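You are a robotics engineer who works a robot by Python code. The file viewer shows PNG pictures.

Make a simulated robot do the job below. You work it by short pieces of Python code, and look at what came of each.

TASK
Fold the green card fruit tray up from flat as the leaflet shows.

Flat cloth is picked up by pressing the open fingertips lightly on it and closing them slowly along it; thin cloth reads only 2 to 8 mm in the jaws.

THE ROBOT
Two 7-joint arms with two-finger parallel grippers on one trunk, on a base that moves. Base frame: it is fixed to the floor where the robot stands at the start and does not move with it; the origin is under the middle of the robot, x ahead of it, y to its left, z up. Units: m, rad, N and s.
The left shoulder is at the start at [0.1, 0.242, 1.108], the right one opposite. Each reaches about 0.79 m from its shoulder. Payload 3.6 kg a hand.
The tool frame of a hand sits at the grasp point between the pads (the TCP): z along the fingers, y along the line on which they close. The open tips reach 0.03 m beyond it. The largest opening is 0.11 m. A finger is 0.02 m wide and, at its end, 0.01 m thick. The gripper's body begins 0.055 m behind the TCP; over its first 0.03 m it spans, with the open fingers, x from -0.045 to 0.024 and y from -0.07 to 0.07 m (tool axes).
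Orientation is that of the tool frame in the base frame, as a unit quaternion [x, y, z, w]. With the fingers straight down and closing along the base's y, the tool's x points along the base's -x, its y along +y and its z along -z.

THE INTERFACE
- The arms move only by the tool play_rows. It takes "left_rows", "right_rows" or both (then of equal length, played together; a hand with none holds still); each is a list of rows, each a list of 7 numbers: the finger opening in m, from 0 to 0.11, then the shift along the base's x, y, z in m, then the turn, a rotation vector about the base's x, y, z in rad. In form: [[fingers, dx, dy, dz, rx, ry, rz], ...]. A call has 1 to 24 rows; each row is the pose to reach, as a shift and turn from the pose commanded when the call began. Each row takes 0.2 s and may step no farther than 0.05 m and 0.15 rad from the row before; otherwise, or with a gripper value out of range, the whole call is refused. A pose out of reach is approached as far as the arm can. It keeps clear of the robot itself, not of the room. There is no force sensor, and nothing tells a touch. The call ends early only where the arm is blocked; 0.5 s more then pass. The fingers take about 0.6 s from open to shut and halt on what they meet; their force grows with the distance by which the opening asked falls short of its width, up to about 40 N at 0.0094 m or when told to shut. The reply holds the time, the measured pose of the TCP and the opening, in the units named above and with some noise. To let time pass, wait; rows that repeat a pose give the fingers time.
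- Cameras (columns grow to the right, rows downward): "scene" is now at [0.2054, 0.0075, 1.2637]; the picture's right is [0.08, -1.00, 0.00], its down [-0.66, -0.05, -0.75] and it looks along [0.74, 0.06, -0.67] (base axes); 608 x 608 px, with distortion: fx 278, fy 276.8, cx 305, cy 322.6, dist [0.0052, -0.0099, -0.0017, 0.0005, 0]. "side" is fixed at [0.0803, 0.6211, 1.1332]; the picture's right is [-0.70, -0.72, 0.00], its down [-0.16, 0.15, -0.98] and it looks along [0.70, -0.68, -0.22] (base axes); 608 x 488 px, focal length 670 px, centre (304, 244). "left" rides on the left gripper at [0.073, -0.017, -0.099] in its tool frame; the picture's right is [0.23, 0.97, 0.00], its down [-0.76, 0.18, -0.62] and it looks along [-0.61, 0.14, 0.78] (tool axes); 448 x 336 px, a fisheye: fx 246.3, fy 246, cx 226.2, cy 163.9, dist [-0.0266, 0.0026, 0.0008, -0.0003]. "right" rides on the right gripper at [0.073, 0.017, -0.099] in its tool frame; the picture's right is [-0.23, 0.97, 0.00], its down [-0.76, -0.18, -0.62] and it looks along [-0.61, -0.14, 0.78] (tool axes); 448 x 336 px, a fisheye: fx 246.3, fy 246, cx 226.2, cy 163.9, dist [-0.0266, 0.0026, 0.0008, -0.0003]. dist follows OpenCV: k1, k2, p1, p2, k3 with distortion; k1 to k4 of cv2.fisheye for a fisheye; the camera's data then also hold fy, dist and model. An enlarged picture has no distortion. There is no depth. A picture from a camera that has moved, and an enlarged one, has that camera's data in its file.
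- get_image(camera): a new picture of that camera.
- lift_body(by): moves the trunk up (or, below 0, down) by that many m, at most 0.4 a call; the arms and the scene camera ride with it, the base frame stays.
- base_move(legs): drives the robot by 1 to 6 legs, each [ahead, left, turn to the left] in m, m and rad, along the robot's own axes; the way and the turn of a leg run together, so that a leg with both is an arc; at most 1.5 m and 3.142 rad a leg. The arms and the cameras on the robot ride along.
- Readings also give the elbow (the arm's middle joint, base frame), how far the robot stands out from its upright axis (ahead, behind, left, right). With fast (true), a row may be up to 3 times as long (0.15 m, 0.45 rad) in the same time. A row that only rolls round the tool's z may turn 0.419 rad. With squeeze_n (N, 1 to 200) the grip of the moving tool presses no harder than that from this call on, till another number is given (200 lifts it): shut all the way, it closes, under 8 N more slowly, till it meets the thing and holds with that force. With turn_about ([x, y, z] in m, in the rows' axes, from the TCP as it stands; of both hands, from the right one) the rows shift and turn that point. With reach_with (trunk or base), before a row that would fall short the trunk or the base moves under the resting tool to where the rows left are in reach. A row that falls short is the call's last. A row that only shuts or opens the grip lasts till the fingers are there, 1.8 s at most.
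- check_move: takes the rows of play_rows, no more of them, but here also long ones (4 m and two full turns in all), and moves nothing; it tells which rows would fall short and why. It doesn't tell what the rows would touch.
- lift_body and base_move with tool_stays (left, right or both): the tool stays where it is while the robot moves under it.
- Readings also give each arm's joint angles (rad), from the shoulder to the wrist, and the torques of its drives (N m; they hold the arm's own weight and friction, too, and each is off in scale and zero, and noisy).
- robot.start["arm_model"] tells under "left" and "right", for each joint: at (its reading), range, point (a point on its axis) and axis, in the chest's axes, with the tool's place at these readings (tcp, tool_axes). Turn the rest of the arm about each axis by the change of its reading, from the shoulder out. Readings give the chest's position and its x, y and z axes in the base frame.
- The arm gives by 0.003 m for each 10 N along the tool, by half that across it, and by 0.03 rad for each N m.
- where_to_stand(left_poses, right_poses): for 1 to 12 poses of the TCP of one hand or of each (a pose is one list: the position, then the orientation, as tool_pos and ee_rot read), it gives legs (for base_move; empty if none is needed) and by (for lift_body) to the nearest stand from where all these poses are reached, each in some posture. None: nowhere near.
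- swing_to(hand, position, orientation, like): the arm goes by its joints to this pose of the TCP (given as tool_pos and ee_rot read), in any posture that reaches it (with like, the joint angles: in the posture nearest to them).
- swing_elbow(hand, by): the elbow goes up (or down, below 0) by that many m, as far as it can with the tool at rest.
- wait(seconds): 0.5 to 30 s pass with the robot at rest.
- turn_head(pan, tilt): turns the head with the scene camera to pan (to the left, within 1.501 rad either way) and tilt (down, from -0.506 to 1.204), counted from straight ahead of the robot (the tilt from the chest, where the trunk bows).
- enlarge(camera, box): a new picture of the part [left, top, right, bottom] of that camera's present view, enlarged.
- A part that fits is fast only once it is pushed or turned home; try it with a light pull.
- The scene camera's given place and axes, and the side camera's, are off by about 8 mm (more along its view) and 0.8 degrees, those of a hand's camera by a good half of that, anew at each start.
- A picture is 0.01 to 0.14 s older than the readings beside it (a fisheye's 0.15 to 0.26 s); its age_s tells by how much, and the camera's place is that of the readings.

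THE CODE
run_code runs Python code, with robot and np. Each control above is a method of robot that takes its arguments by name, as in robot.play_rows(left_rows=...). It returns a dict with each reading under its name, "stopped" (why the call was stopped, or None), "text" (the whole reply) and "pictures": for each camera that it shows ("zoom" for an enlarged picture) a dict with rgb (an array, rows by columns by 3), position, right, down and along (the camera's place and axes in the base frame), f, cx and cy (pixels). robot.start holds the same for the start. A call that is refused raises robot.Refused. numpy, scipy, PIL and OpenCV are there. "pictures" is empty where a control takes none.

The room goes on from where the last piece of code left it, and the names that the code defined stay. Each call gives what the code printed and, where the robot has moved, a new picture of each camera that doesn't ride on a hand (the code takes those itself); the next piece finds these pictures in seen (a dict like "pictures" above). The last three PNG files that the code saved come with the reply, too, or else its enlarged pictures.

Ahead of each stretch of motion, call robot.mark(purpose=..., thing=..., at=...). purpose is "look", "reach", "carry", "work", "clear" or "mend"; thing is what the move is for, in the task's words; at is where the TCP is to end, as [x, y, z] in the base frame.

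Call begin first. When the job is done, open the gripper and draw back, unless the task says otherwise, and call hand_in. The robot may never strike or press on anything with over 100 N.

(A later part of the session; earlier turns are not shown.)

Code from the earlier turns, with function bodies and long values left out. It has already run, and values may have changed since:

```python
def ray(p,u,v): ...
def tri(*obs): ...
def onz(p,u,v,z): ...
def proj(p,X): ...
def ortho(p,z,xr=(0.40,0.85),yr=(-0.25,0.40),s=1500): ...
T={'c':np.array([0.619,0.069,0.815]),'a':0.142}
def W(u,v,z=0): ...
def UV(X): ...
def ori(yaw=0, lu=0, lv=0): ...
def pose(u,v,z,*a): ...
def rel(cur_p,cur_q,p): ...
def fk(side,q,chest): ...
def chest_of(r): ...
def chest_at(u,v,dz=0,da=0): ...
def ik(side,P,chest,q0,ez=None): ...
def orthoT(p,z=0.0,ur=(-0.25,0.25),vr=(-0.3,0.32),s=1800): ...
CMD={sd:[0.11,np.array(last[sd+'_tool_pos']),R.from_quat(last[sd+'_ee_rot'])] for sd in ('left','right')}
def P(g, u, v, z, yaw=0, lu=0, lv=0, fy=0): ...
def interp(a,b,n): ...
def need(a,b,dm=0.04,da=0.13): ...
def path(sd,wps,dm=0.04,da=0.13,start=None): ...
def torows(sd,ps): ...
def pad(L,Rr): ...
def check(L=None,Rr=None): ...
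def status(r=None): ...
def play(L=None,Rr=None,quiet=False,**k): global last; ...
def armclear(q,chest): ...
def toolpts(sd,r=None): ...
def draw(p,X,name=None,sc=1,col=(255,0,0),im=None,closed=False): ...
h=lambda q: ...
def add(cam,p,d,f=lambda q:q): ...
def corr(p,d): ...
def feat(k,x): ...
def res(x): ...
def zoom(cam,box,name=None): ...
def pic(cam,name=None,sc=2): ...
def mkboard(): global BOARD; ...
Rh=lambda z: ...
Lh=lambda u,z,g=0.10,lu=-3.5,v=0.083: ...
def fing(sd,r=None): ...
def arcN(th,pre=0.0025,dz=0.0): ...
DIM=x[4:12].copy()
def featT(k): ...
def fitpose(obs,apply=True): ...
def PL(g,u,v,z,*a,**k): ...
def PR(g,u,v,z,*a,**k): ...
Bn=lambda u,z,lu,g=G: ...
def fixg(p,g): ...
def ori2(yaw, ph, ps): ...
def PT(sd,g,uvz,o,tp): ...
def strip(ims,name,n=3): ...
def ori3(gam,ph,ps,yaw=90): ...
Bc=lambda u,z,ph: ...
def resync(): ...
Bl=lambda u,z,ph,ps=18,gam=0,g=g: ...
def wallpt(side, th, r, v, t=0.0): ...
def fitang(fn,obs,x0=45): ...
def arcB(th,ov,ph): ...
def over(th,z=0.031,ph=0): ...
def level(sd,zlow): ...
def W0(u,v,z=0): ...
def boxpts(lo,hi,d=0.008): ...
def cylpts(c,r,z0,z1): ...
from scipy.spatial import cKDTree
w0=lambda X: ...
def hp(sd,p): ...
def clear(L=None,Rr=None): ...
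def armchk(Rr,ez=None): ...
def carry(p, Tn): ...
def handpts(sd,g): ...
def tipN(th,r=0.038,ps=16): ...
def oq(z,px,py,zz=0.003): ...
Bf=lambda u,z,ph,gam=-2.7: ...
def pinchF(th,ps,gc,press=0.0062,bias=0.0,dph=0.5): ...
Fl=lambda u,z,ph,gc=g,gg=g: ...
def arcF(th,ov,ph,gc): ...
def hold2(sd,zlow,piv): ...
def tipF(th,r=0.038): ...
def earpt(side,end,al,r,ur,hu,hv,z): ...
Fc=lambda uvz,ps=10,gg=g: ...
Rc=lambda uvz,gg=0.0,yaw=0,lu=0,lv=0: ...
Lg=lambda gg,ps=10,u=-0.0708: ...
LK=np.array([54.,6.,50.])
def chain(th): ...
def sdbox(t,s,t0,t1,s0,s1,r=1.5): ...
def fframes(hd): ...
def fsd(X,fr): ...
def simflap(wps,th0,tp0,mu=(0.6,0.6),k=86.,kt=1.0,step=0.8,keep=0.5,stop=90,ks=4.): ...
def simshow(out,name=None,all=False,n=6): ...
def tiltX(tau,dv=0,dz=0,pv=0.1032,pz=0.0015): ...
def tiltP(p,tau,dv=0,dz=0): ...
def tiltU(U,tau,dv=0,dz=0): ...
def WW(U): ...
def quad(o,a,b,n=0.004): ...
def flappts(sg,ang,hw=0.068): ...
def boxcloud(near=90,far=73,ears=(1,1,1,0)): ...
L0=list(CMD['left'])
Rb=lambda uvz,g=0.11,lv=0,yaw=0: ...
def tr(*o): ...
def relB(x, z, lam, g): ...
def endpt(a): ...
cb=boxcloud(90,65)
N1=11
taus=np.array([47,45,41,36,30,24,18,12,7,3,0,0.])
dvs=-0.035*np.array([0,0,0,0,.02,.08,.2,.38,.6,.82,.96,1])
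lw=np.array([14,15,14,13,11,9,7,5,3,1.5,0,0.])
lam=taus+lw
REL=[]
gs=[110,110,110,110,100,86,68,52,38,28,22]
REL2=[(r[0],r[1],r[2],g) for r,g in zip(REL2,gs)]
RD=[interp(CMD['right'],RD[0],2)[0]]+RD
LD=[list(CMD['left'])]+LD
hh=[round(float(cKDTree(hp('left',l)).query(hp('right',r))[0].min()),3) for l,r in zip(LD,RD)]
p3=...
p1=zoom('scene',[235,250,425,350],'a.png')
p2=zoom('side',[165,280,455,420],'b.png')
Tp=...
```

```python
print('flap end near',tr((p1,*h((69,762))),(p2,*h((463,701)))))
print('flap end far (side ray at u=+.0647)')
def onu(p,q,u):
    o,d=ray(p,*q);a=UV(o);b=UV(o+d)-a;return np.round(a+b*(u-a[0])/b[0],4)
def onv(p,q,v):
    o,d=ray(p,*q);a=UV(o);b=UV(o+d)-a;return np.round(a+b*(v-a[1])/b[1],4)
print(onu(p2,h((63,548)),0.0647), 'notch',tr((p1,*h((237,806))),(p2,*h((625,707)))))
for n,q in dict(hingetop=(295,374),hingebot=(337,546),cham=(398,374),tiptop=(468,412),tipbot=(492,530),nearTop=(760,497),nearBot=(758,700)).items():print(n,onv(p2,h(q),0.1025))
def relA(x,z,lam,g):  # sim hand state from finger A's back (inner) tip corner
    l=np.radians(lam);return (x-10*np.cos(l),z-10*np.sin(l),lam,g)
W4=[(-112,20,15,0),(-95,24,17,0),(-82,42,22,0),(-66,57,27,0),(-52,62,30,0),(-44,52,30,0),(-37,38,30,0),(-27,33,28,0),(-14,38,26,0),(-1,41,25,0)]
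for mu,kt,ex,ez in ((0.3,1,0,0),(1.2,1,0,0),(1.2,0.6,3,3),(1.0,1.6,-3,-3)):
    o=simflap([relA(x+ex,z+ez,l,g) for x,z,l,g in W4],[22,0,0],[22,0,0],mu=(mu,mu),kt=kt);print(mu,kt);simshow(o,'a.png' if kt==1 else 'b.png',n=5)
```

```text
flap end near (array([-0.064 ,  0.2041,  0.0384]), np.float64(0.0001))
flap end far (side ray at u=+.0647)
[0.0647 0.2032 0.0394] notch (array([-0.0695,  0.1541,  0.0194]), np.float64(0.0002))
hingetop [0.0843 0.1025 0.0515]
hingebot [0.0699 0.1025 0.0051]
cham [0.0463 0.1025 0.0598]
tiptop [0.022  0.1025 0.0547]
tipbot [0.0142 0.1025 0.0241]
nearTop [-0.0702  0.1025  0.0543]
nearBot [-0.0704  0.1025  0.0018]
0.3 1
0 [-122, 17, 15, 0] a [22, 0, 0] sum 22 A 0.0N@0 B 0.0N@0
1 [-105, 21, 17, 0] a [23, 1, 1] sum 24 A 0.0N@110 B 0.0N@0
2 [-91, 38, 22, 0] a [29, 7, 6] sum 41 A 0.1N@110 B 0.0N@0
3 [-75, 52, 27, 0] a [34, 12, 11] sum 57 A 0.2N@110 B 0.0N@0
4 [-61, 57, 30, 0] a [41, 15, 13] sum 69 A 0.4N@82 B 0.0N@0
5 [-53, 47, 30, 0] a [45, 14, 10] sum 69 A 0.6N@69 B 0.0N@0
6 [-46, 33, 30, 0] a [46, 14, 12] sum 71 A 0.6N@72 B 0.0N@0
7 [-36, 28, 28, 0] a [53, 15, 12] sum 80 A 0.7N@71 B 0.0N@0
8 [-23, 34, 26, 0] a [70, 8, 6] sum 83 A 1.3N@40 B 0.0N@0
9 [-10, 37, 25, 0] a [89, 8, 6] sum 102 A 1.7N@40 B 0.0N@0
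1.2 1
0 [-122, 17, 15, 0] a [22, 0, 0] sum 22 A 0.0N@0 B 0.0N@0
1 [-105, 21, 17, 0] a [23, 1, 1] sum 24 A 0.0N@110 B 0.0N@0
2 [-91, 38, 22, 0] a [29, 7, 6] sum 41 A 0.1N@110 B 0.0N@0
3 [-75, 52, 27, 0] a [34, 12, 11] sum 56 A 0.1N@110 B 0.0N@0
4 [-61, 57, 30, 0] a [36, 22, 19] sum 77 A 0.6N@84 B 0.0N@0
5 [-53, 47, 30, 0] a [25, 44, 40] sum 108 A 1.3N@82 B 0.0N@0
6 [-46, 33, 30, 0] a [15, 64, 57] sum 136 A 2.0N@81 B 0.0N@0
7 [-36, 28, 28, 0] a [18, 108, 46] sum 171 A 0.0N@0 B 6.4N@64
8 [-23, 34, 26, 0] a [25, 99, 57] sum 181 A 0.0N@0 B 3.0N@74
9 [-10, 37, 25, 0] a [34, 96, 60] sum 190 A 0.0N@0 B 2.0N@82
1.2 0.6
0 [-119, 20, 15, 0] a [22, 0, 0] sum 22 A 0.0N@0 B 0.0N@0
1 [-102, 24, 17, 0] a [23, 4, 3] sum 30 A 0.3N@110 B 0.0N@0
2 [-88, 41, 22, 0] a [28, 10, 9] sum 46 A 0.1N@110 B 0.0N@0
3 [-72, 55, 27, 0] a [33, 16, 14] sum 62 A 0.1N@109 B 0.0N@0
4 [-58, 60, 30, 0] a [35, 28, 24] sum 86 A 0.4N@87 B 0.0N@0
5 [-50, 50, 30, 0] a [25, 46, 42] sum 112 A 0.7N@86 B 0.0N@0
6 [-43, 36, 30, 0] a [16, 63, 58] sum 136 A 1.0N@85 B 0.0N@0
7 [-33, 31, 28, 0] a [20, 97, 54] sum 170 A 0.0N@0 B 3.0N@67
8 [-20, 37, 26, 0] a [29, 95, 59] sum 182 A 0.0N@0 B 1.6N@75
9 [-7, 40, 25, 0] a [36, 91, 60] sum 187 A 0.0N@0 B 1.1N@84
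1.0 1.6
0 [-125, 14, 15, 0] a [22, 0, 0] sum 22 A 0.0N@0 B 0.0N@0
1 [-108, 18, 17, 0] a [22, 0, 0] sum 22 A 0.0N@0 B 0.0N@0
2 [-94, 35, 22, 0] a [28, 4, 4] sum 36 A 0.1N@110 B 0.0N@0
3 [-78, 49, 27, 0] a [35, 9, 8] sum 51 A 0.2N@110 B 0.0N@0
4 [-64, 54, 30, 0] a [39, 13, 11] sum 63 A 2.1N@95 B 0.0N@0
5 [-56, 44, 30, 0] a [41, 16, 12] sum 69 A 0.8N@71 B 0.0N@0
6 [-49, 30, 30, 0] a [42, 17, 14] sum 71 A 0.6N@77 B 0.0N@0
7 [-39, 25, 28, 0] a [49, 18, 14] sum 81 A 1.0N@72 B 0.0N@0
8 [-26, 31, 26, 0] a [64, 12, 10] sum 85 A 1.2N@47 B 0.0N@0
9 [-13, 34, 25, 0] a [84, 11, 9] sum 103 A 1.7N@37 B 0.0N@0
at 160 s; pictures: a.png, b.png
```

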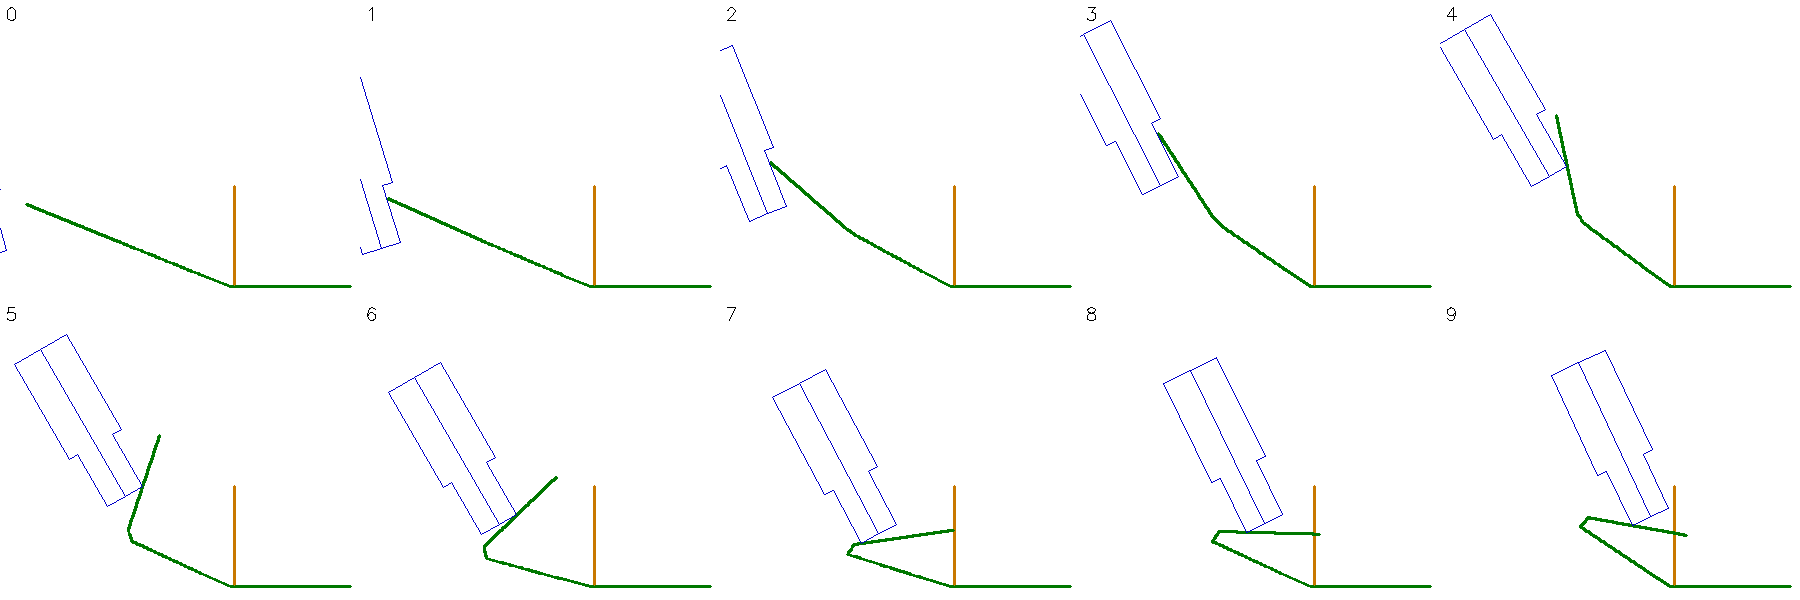

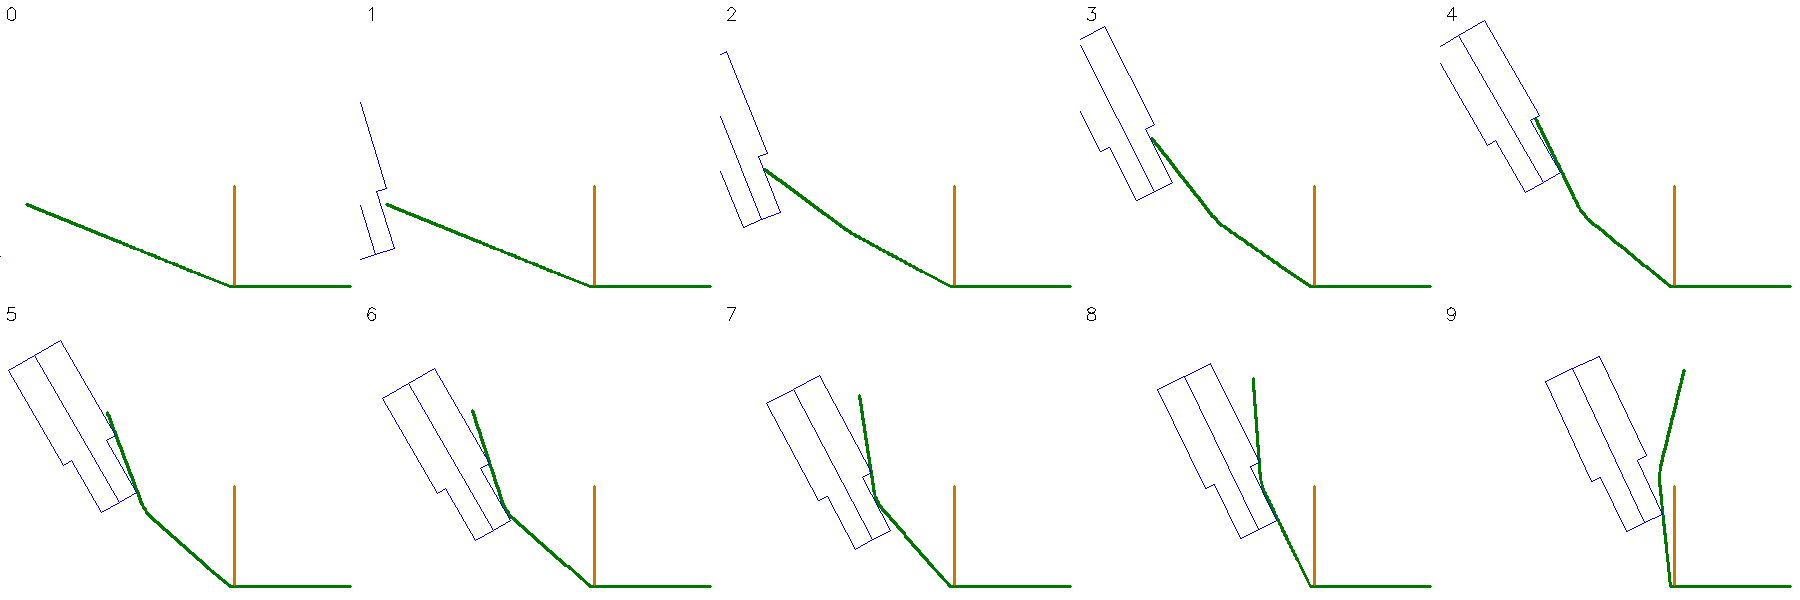

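```python
LK[2]=48.5;SS=np.r_[np.arange(15,54,0.75),np.arange(54,60,0.75),np.arange(60,108.51,0.5)];LEN=np.stack([np.clip(SS,0,54),np.clip(SS-54,0,6),np.clip(SS-60,0,50)],1)
B4=[(-90,9,35,110),(-76,10,35,110),(-62,16,35,110),(-48,23,33,110),(-36,29,28,104),(-26,32,22,92),(-17,33,15,76),(-10,33,8,60),(-5,33,3,46),(-2,33,0,36)]
for mu,kt,ex,ez in ((0.3,1,0,0),(1.2,1,0,0),(1.2,0.6,3,3)):
    o=simflap([relB(x+ex,z+ez,l,g) for x,z,l,g in B4],[20,0,0],[20,0,0],mu=(mu,mu),kt=kt);print(mu,kt);simshow(o,'a.png' if kt==1 else None,n=5)
F5=[relA(*r) for r in [(-58,52,30,38),(-42,54,30,38),(-22,63,30,38),(-4,74,30,38),(14,80,30,38),(29,77,30,38)]]+[(26,64,30,38),(30,53,29,37),(29,42,24,34),(24,32,17,27),(16,25,9,18),(8,22,2,10),(5.5,21,0,6.5)]
for mu,kt,ex,ez in ((0.3,1,0,0),(1.2,1,0,0),(0.7,0.6,2,2),(0.7,1.6,-2,-2)):
    o=simflap([(x+ex,z+ez,l,g) for x,z,l,g in F5],[45,8,6],[45,8,6],mu=(mu,mu),kt=kt);print(mu,kt);simshow(o,'b.png' if mu==0.3 else 'c.png' if mu==1.2 else None,n=5)
```

```text
0.3 1
0 [0, 72, 35, 110] a [20, 0, 0] sum 19 A 0.0N@0 B 0.0N@0
1 [14, 73, 35, 110] a [22, 2, 2] sum 25 A 0.0N@0 B 0.0N@108
2 [28, 79, 35, 110] a [26, 6, 6] sum 38 A 0.0N@0 B 0.1N@108
3 [44, 83, 33, 110] a [31, 12, 11] sum 53 A 0.0N@0 B 0.2N@108
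4 [56, 78, 28, 104] a [43, 11, 8] sum 62 A 0.0N@0 B 0.6N@64
5 [59, 66, 22, 92] a [55, 10, 6] sum 71 A 0.0N@0 B 0.8N@59
6 [56, 53, 15, 76] a [67, 8, 6] sum 81 A 0.0N@0 B 0.9N@56
7 [49, 41, 8, 60] a [77, 7, 6] sum 90 A 0.0N@0 B 1.1N@54
8 [41, 35, 3, 46] a [84, 7, 6] sum 97 A 0.0N@0 B 1.2N@53
9 [34, 33, 0, 36] a [89, 7, 6] sum 101 A 0.0N@0 B 1.3N@53
1.2 1
0 [0, 72, 35, 110] a [20, 0, 0] sum 19 A 0.0N@0 B 0.0N@0
1 [14, 73, 35, 110] a [22, 2, 1] sum 25 A 0.0N@0 B 0.1N@108
2 [28, 79, 35, 110] a [26, 7, 7] sum 39 A 0.0N@0 B 0.2N@108
3 [44, 83, 33, 110] a [29, 13, 12] sum 55 A 0.0N@0 B 0.2N@108
4 [56, 78, 28, 104] a [43, 11, 8] sum 62 A 0.0N@0 B 0.9N@62
5 [59, 66, 22, 92] a [55, 11, 7] sum 72 A 0.0N@0 B 0.9N@59
6 [56, 53, 15, 76] a [67, 8, 7] sum 81 A 0.0N@0 B 1.1N@55
7 [49, 41, 8, 60] a [77, 7, 7] sum 90 A 0.0N@0 B 1.2N@54
8 [41, 35, 3, 46] a [84, 7, 7] sum 98 A 0.0N@0 B 1.2N@53
9 [34, 33, 0, 36] a [89, 7, 7] sum 102 A 0.0N@0 B 1.3N@53
1.2 0.6
0 [3, 75, 35, 110] a [20, 0, 0] sum 19 A 0.0N@0 B 0.0N@0
1 [17, 76, 35, 110] a [22, 4, 4] sum 30 A 0.0N@0 B 0.1N@108
2 [31, 82, 35, 110] a [25, 11, 10] sum 45 A 0.0N@0 B 0.1N@108
3 [47, 86, 33, 110] a [32, 14, 11] sum 57 A 0.0N@0 B 0.5N@66
4 [59, 81, 28, 104] a [47, 13, 7] sum 67 A 0.0N@0 B 0.9N@59
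5 [62, 69, 22, 92] a [59, 9, 7] sum 75 A 0.0N@0 B 1.0N@55
6 [59, 56, 15, 76] a [71, 8, 7] sum 86 A 0.0N@0 B 1.1N@54
7 [52, 44, 8, 60] a [80, 8, 7] sum 95 A 0.0N@0 B 1.2N@53
8 [44, 38, 3, 46] a [88, 8, 7] sum 102 A 0.0N@0 B 1.8N@37
9 [37, 36, 0, 36] a [93, 8, 7] sum 107 A 0.0N@0 B 2.4N@36
0.3 1
0 [-67, 47, 30, 38] a [45, 8, 6] sum 59 A 0.0N@0 B 0.0N@0
1 [-51, 49, 30, 38] a [50, 10, 8] sum 67 A 0.1N@99 B 0.0N@0
2 [-31, 58, 30, 38] a [68, 12, 8] sum 87 A 0.5N@65 B 0.0N@0
3 [-13, 69, 30, 38] a [80, 18, 12] sum 110 A 0.7N@73 B 0.0N@0
4 [5, 75, 30, 38] a [82, 30, 24] sum 135 A 0.7N@86 B 0.0N@0
5 [20, 72, 30, 38] a [85, 38, 31] sum 154 A 0.9N@86 B 0.0N@0
6 [26, 64, 30, 38] a [82, 49, 41] sum 172 A 1.1N@90 B 0.0N@0
7 [30, 53, 29, 37] a [86, 56, 51] sum 192 A 1.3N@89 B 1.6N@34
8 [29, 42, 24, 34] a [86, 67, 58] sum 211 A 1.4N@91 B 1.3N@27
9 [24, 32, 17, 27] a [86, 76, 68] sum 229 A 1.6N@92 B 2.5N@23
10 [16, 25, 9, 18] a [86, 84, 77] sum 247 A 1.8N@93 B 3.6N@22
11 [8, 22, 2, 10] a [87, 89, 87] sum 263 A 2.0N@92 B 2.0N@52
12 [6, 21, 0, 6] a [90, 102, 86] sum 277 A 35.2N@61 B 42.7N@44
1.2 1
0 [-67, 47, 30, 38] a [45, 8, 6] sum 59 A 0.0N@0 B 0.0N@0
1 [-51, 49, 30, 38] a [49, 10, 8] sum 67 A 0.1N@99 B 0.0N@0
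2 [-31, 58, 30, 38] a [68, 12, 8] sum 87 A 0.4N@65 B 0.0N@0
3 [-13, 69, 30, 38] a [81, 15, 11] sum 107 A 0.6N@73 B 0.0N@0
4 [5, 75, 30, 38] a [88, 22, 16] sum 126 A 0.6N@82 B 0.0N@0
5 [20, 72, 30, 38] a [92, 31, 24] sum 147 A 0.7N@87 B 0.0N@0
6 [26, 64, 30, 38] a [93, 43, 32] sum 168 A 1.3N@79 B 0.0N@0
7 [30, 53, 29, 37] a [96, 58, 41] sum 195 A 1.7N@79 B 0.0N@0
8 [29, 42, 24, 34] a [95, 73, 51] sum 219 A 1.7N@82 B 0.0N@0
9 [24, 32, 17, 27] a [87, 81, 62] sum 229 A 1.5N@92 B 0.0N@23
10 [16, 25, 9, 18] a [86, 90, 71] sum 247 A 1.7N@92 B 1.7N@22
11 [8, 22, 2, 10] a [87, 94, 82] sum 263 A 2.0N@92 B 1.7N@52
12 [6, 21, 0, 6] a [89, 100, 88] sum 277 A 38.6N@61 B 47.2N@43
0.7 0.6
0 [-65, 49, 30, 38] a [45, 8, 6] sum 59 A 0.0N@0 B 0.0N@0
1 [-49, 51, 30, 38] a [51, 11, 8] sum 69 A 0.2N@69 B 0.0N@0
2 [-29, 60, 30, 38] a [69, 15, 10] sum 93 A 0.5N@67 B 0.0N@0
3 [-11, 71, 30, 38] a [75, 28, 20] sum 123 A 0.5N@78 B 0.0N@0
4 [7, 77, 30, 38] a [71, 40, 33] sum 143 A 0.4N@97 B 0.0N@0
5 [22, 74, 30, 38] a [79, 41, 36] sum 155 A 0.5N@94 B 2.2N@54
6 [28, 66, 30, 38] a [84, 45, 41] sum 169 A 0.6N@91 B 1.3N@46
7 [32, 55, 29, 37] a [90, 51, 49] sum 189 A 0.8N@88 B 2.3N@35
8 [31, 44, 24, 34] a [90, 66, 54] sum 209 A 0.9N@88 B 1.2N@29
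9 [26, 34, 17, 27] a [91, 77, 63] sum 230 A 1.0N@89 B 2.2N@25
10 [18, 27, 9, 18] a [91, 86, 73] sum 250 A 1.2N@89 B 3.4N@23
11 [10, 24, 2, 10] a [91, 94, 81] sum 266 A 1.3N@89 B 4.1N@23
12 [8, 23, 0, 6] a [92, 103, 86] sum 281 A 67.0N@61 B 123.6N@30
0.7 1.6
0 [-69, 45, 30, 38] a [45, 8, 6] sum 59 A 0.0N@0 B 0.0N@0
1 [-53, 47, 30, 38] a [49, 9, 7] sum 65 A 0.1N@99 B 0.0N@0
2 [-33, 56, 30, 38] a [66, 10, 7] sum 83 A 0.5N@64 B 0.0N@0
3 [-15, 67, 30, 38] a [81, 13, 9] sum 102 A 0.7N@71 B 0.0N@0
4 [3, 73, 30, 38] a [91, 17, 12] sum 119 A 0.8N@78 B 0.0N@0
5 [18, 70, 30, 38] a [96, 27, 20] sum 143 A 1.2N@81 B 0.0N@0
6 [24, 62, 30, 38] a [97, 42, 30] sum 169 A 2.7N@74 B 0.0N@0
7 [28, 51, 29, 37] a [101, 62, 41] sum 204 A 4.0N@73 B 0.0N@0
8 [27, 40, 24, 34] a [92, 73, 57] sum 222 A 2.9N@84 B 0.0N@0
9 [22, 30, 17, 27] a [81, 79, 68] sum 227 A 2.4N@96 B 0.3N@21
10 [14, 23, 9, 18] a [81, 87, 76] sum 243 A 2.6N@96 B 0.9N@50
11 [6, 20, 2, 10] a [85, 87, 91] sum 263 A 3.1N@94 B 2.2N@53
12 [4, 19, 0, 6] a [87, 94, 92] sum 273 A 38.5N@62 B 40.2N@50
at 160 s; pictures: a.png, b.png, c.png
```

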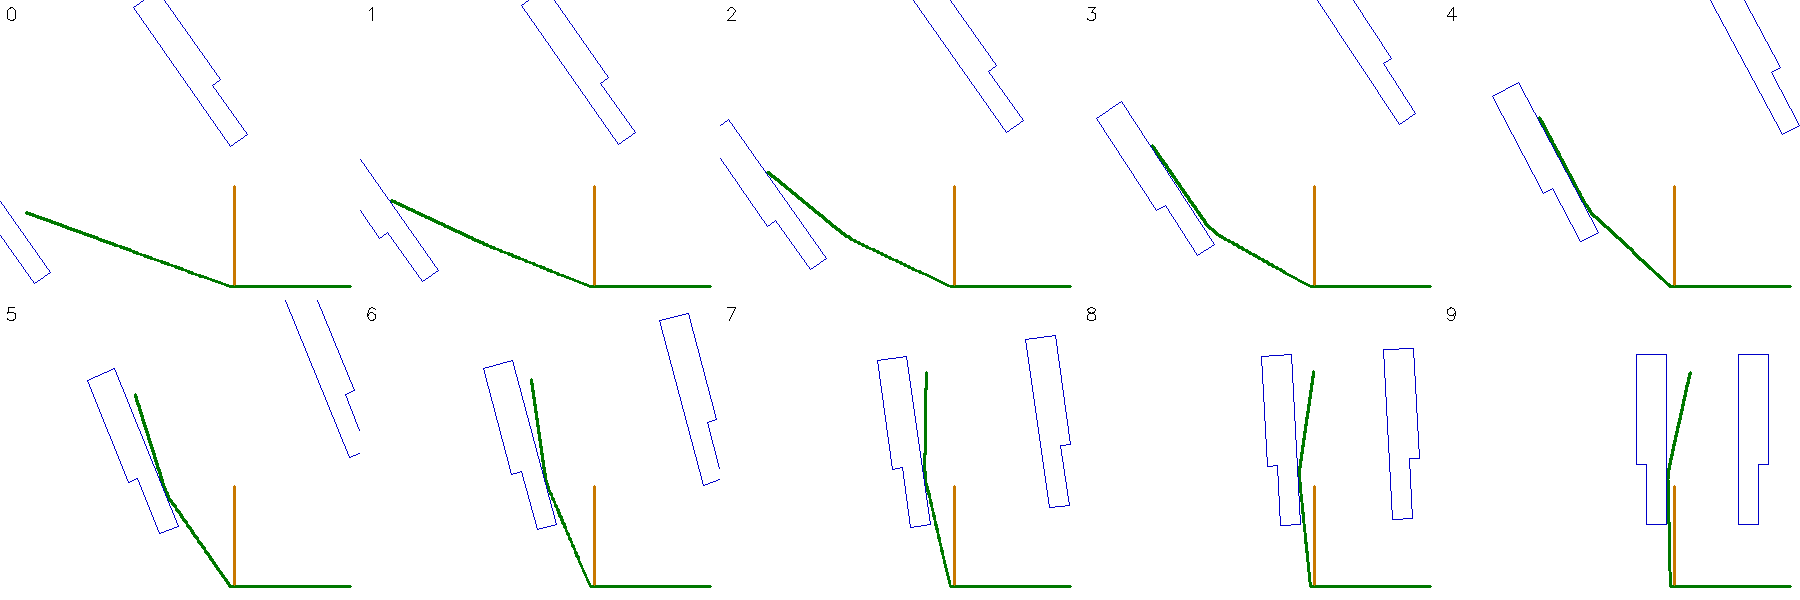

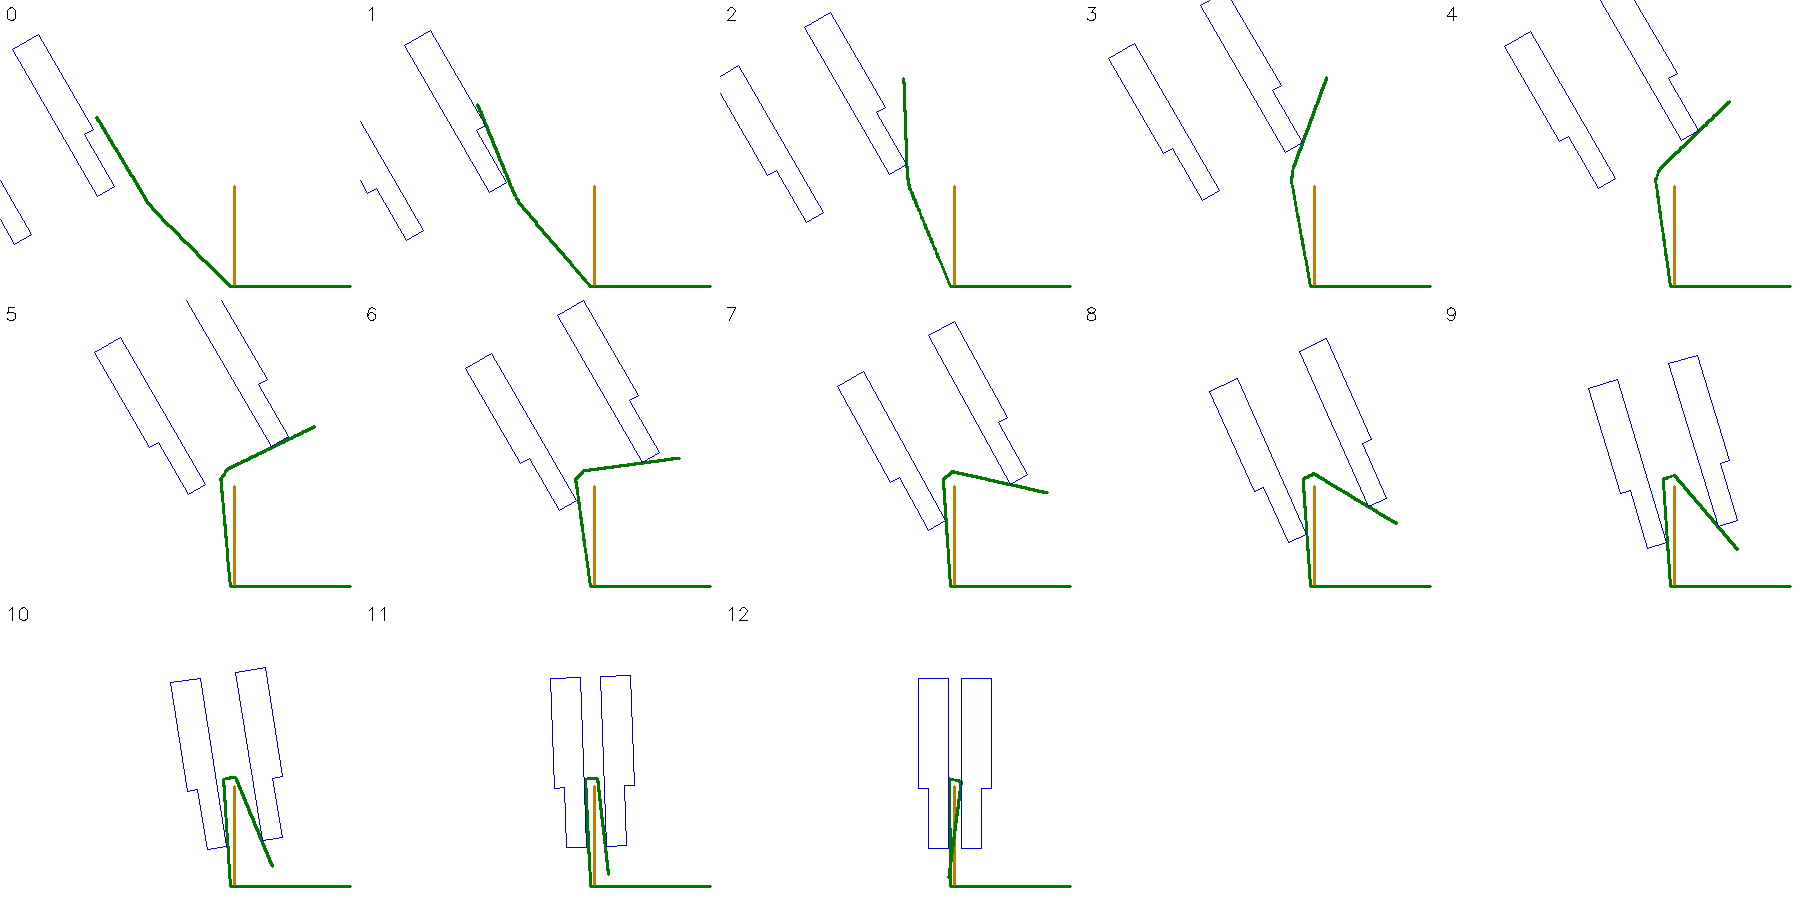

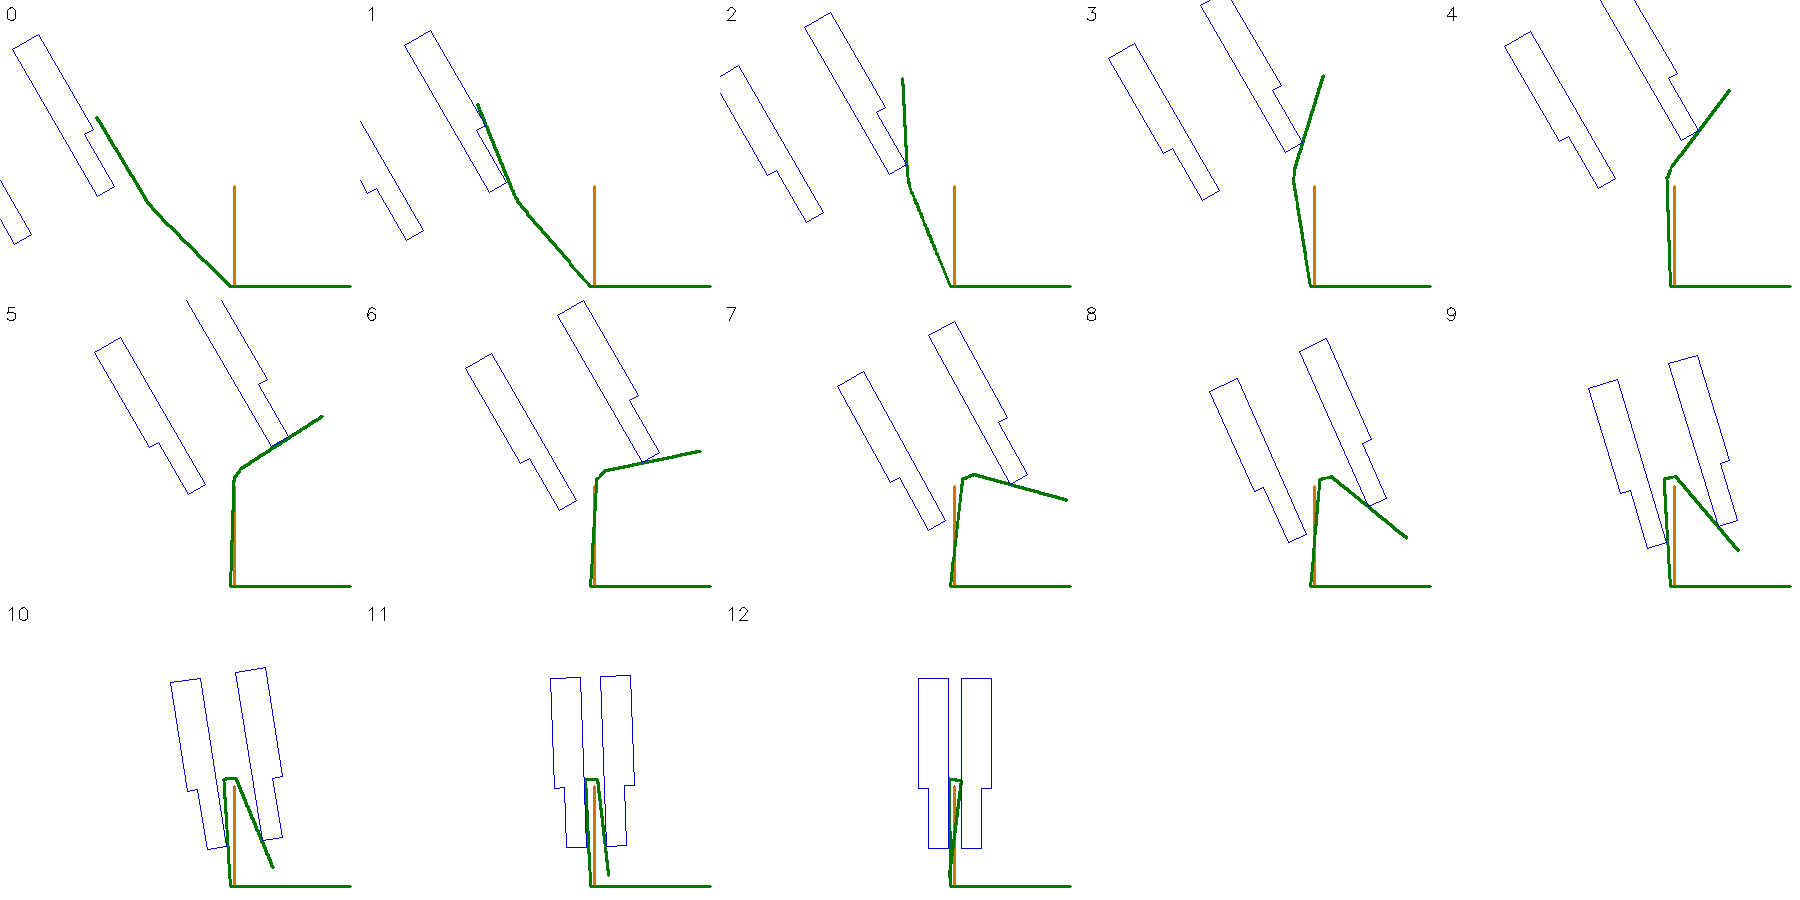

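```python
RP=[P(g,-0.035,v,0.0325) for g,v in ((0.018,-0.100),(0.012,-0.103),(0.006,-0.103),(0.0,-0.103))]
l=list(CMD['left']);l[1]=l[1]+[0,0,-0.002]
robot.mark(purpose='work',thing='right end wall of the tray (hold it upright)',at=[float(x) for x in RP[-1][1]])
play([l]*4,RP,squeeze_n=25)
p2=zoom('side',[165,250,465,440],'b.png')
p3=pic('right','c.png')
Lb=lambda x,z,lam,g,u=0.0:PT('left',g/1000,[u,0.1032-x/1000,z/1000],ori(0,0,lam),[0,g/2000,0.03])  # left hand by its outer pad's tip corner
La=lambda x,z,lam,g,u=0.0:PT('left',g/1000,[u,0.1032-x/1000,z/1000],ori(0,0,lam),[0,-g/2000,0.03]) # left hand by its inner pad's tip corner
t=Lb(-90,9,35,110);print([np.round(UV(t[1]+t[2].apply([0,s*0.055,0.03])),3) for s in (1,-1)])
l=CMD['left']
LO=[fixg(l,0.018),fixg(l,0.026)]
LTR=LO+path('left',[[0.03,l[1]+[0,0.003,0.045],l[2],1],PT('left',0.045,[-0.055,0.095,0.10],ori3(0,0,14,yaw=75),[0,0,0.03])+[2],PT('left',0.09,[-0.015,0.165,0.115],ori(28,0,28),[0,0,0.03]),Lb(-122,55,35,110,-0.002)+[4],Lb(-104,27,35,110)+[1],Lb(-90,10,35,110)+[1]],start=LO[-1])
cb2=np.vstack([boxcloud(88,73,(1,1,1,1)),flappts(1,(20,0,0)),flappts(-1,(90,0,0))])
print([round(float(cKDTree(WW(cb2)).query(hp('left',r))[0].min()),3) for r in LTR])
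L4=[Lb(*r) for r in B4[1:]]
clear(LTR+L4);check(LTR);check(L4)
print([round(float(cKDTree(hp('left',l)).query(hp('right',CMD['right']))[0].min()),3) for l in LTR+L4])
```

```text
left tip [-0.0681  0.0636  0.0237] err mm [-1.1  1.3  1.7] rot [ 0.001 -0.003  0.008] gap 0.0074 elb [-0.09  0.38  0.3 ] 
   q [1.326, 0.305, -1.73, 1.838, -2.409, 1.473, -0.387] tq [12.43, -3.13, 6.14, 2.46, -0.34, -1.25, -0.08]
right tip [-0.036  -0.103   0.0312] err mm [-1.   0.2 -1.3] rot [-0.008 -0.001 -0.004] gap 0.003 elb [-0.11 -0.34  0.41] 
   q [1.74, 0.653, -2.182, 1.986, -2.121, 1.222, -2.084] tq [10.85, -1.9, 8.03, 4.12, 0.43, -0.57, -0.15]
[array([0.   , 0.193, 0.009]), array([0.   , 0.103, 0.072])]
[0.003, 0.007, 0.016, 0.029, 0.045, 0.048, 0.05, 0.051, 0.055, 0.057, 0.052, 0.051, 0.042, 0.034, 0.029, 0.024, 0.008, 0.006]
clear: {'r-leaf': (0.037, 0), 'hands': (0.021, 0), 'l-rack': (0.02, 17)}
check: every row is in reach
check: every row is in reach
[0.021, 0.021, 0.028, 0.053, 0.079, 0.093, 0.108, 0.125, 0.131, 0.137, 0.143, 0.149, 0.15, 0.152, 0.154, 0.158, 0.142, 0.132, 0.118, 0.103, 0.087, 0.074, 0.072, 0.067, 0.055, 0.049, 0.046]
at 161 s; pictures: scene, side, b.png, c.png
```

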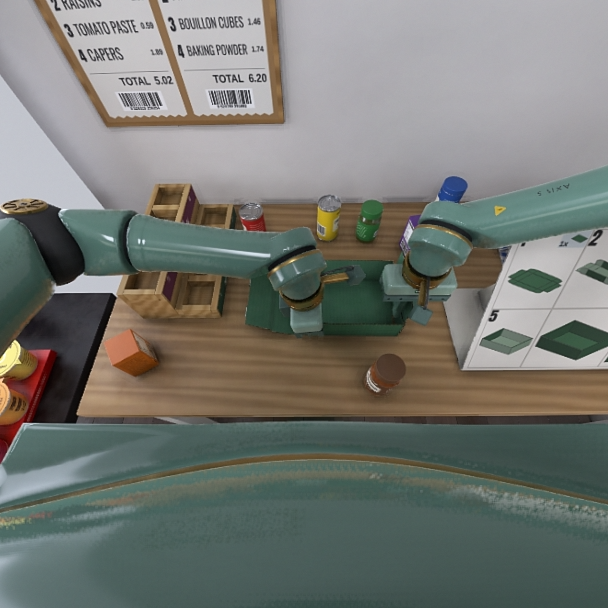

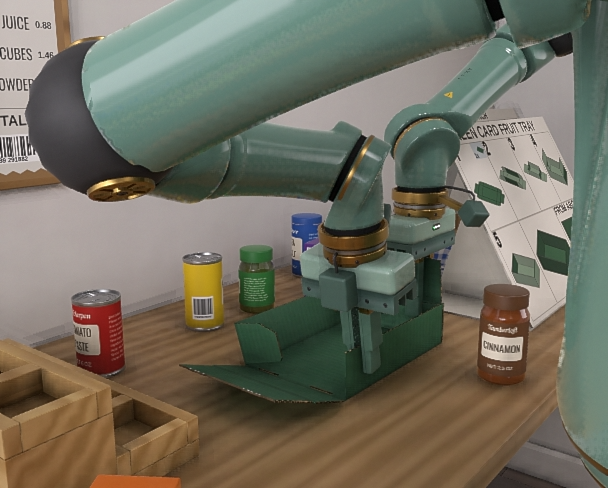

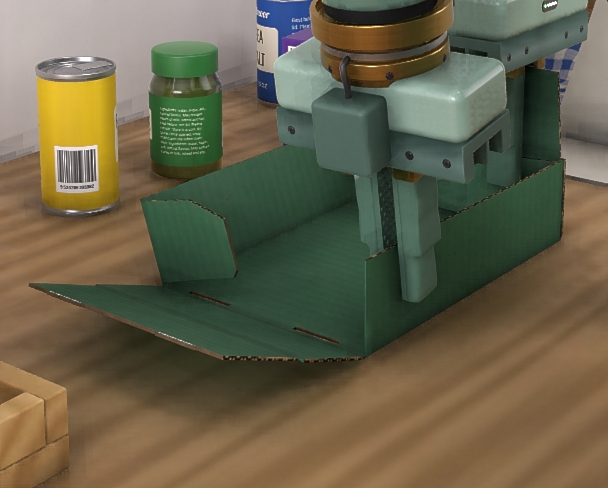

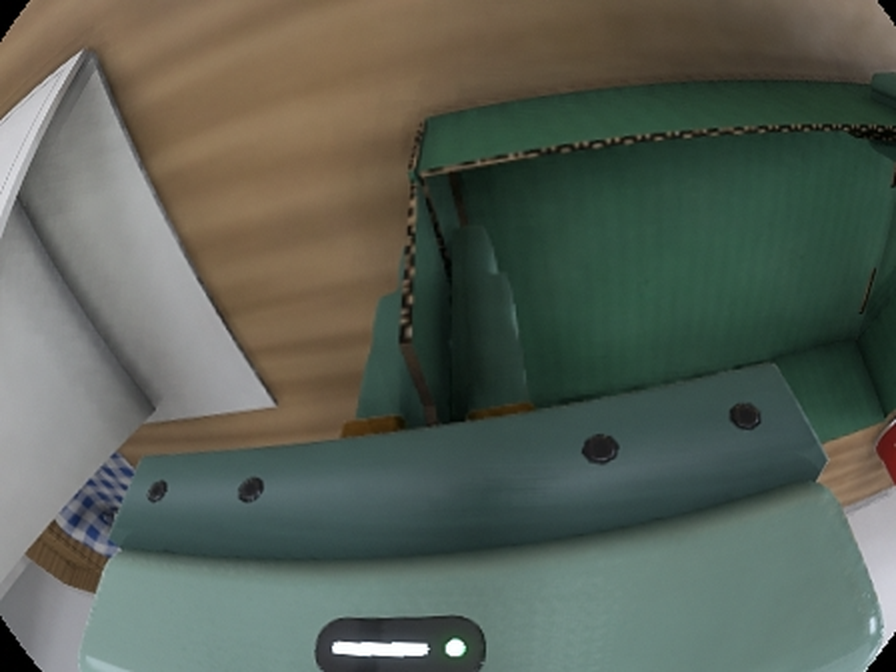

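```python
LTR2=[fixg(l,0.022)]+LTR[2:]
robot.mark(purpose='reach',thing='left end wall of the tray',at=[float(x) for x in LTR2[-1][1]])
play(LTR2,None,squeeze_n=25)
print(np.round(fing('left'),4))
p1=zoom('scene',[200,220,450,380],'a.png')
p2=zoom('side',[110,240,470,460],'b.png')
p3=pic('left','c.png')
```

```text
left tip [-0.0001  0.1491  0.0416] err mm [-0.1  0.9  0.1] rot [0.004 0.004 0.001] gap 0.1095 elb [-0.15  0.51  0.31] 
   q [1.311, 0.735, -1.684, 1.78, -1.784, 0.895, -2.48] tq [13.87, 1.14, 6.41, 2.86, 0.24, -0.31, 0.02]
right tip [-0.0362 -0.1015  0.0313] err mm [-1.1  1.7 -1.2] rot [-0.006  0.002  0.002] gap 0.0029 elb [-0.11 -0.34  0.41] 
   q [1.738, 0.651, -2.18, 1.986, -2.119, 1.218, -2.089] tq [11.94, 0.64, 6.48, 1.8, 0.0, 0.15, -0.16]
[[ 0.01    0.1042  0.0727]
 [-0.01    0.1041  0.0728]
 [ 0.0097  0.1941  0.0103]
 [-0.0103  0.1941  0.0104]]
at 165 s; pictures: scene, side, a.png, b.png, c.png
```

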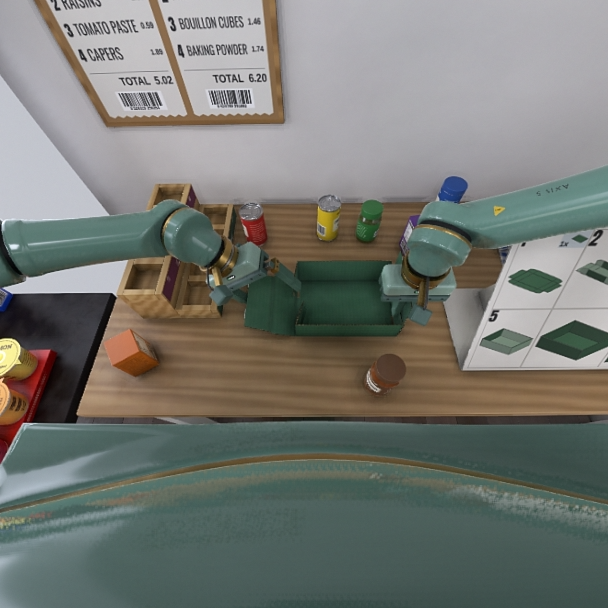

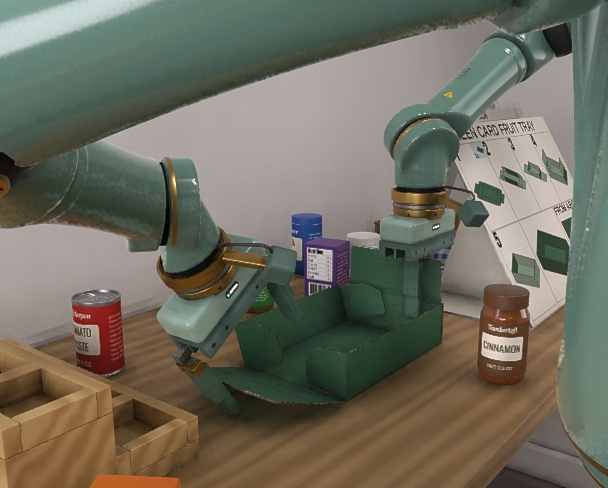

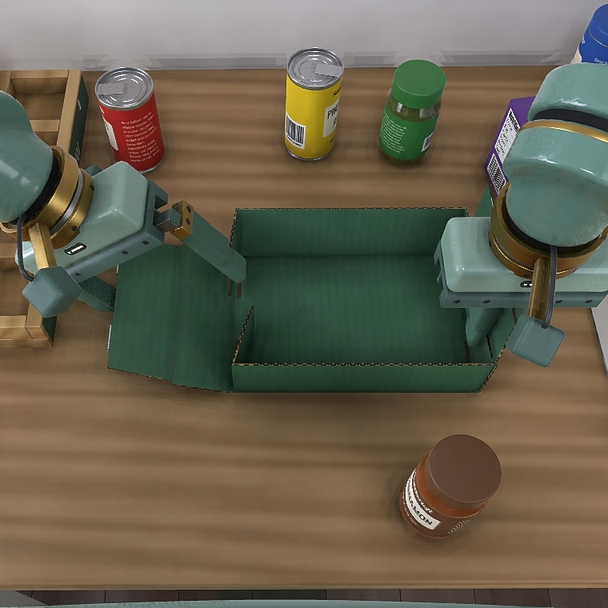

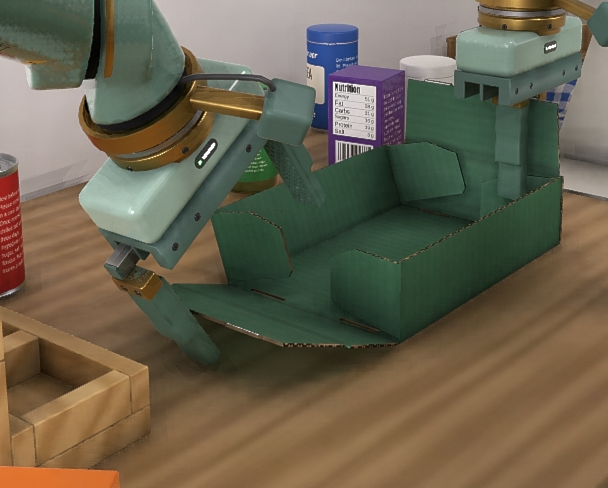

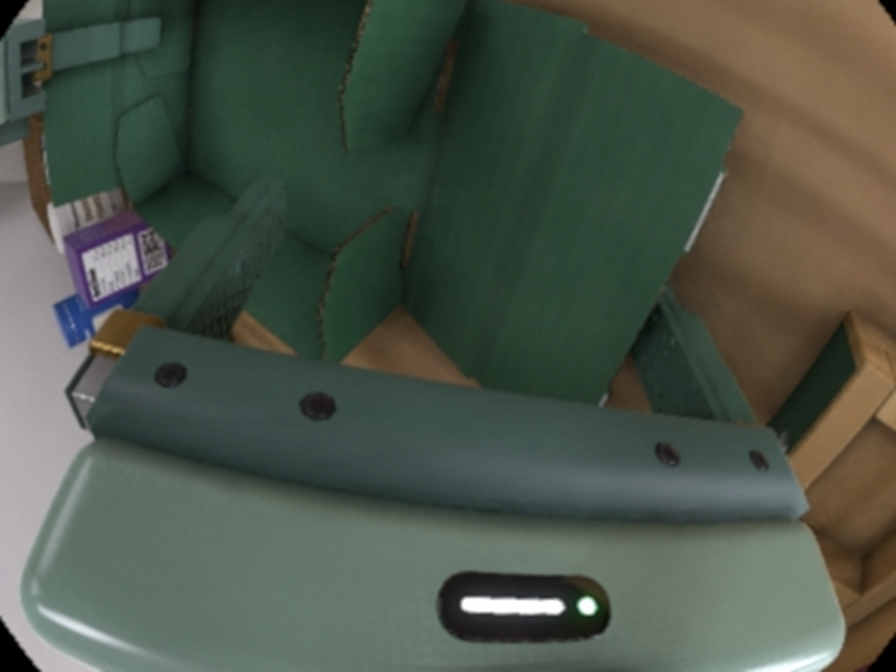

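```python
B4=[(-90,10,35,110),(-76,10,35,110),(-62,16,35,110),(-47,24,34,110),(-34,31,33,110),(-22,38,32,110),(-11,42,31,110),(-1.5,44,30,110)]
for mu,kt,ex,ez in ((0.3,1,0,0),(1.2,1,0,0),(1.2,0.6,3,3)):
    o=simflap([relB(x+ex,z+ez,l,g) for x,z,l,g in B4],[20,0,0],[20,0,0],mu=(mu,mu),kt=kt);print(mu,kt,[np.round(x[1]).astype(int).tolist() for x in o if x[3]>=0])
L4=[Lb(*r) for r in B4[1:]];L4=interp(CMD['left'],L4[0],1)+L4[1:]
clear(L4);check(L4)
robot.mark(purpose='work',thing='left end wall of the tray',at=[float(x) for x in L4[-1][1]])
play(L4,None)
print(np.round(fing('left'),4))
p1=zoom('scene',[235,230,435,360],'a.png')
p2=zoom('side',[190,240,470,430],'b.png')
p3=pic('left','c.png')
```

```text
0.3 1 [[20, 0, 0], [22, 2, 2], [26, 6, 6], [31, 12, 11], [45, 9, 6], [60, 6, 6], [75, 6, 6], [88, 6, 6]]
1.2 1 [[20, 0, 0], [22, 2, 2], [26, 7, 7], [30, 13, 12], [45, 10, 6], [60, 7, 6], [75, 7, 6], [88, 7, 6]]
1.2 0.6 [[20, 0, 0], [22, 4, 4], [25, 11, 10], [34, 13, 9], [49, 9, 7], [65, 8, 7], [80, 8, 7], [92, 8, 7]]
clear: {'l-rack': (0.031, 0), 'r-leaf': (0.037, 0), 'hands': (0.035, 6)}
check: every row is in reach
left tip [-0.0005  0.0585  0.0704] err mm [-0.4  1.  -0.9] rot [0.015 0.008 0.003] gap 0.1101 elb [-0.1   0.43  0.33] 
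   q [1.426, 0.457, -1.712, 1.742, -1.96, 1.026, -2.164] tq [16.09, -4.62, 8.53, 4.31, 0.72, -1.31, 0.07]
right tip [-0.0368 -0.1042  0.0318] err mm [-1.7 -1.  -0.7] rot [-0.006  0.002  0.   ] gap 0.0029 elb [-0.11 -0.34  0.41] 
   q [1.738, 0.656, -2.182, 1.99, -2.119, 1.218, -2.087] tq [12.26, -1.5, 8.1, 2.97, -0.09, -0.85, -0.14]
[[ 0.0097  0.0104  0.0971]
 [-0.0103  0.0104  0.0972]
 [ 0.0092  0.1066  0.0436]
 [-0.0108  0.1066  0.0437]]
at 167 s; pictures: scene, side, a.png, b.png, c.png
```

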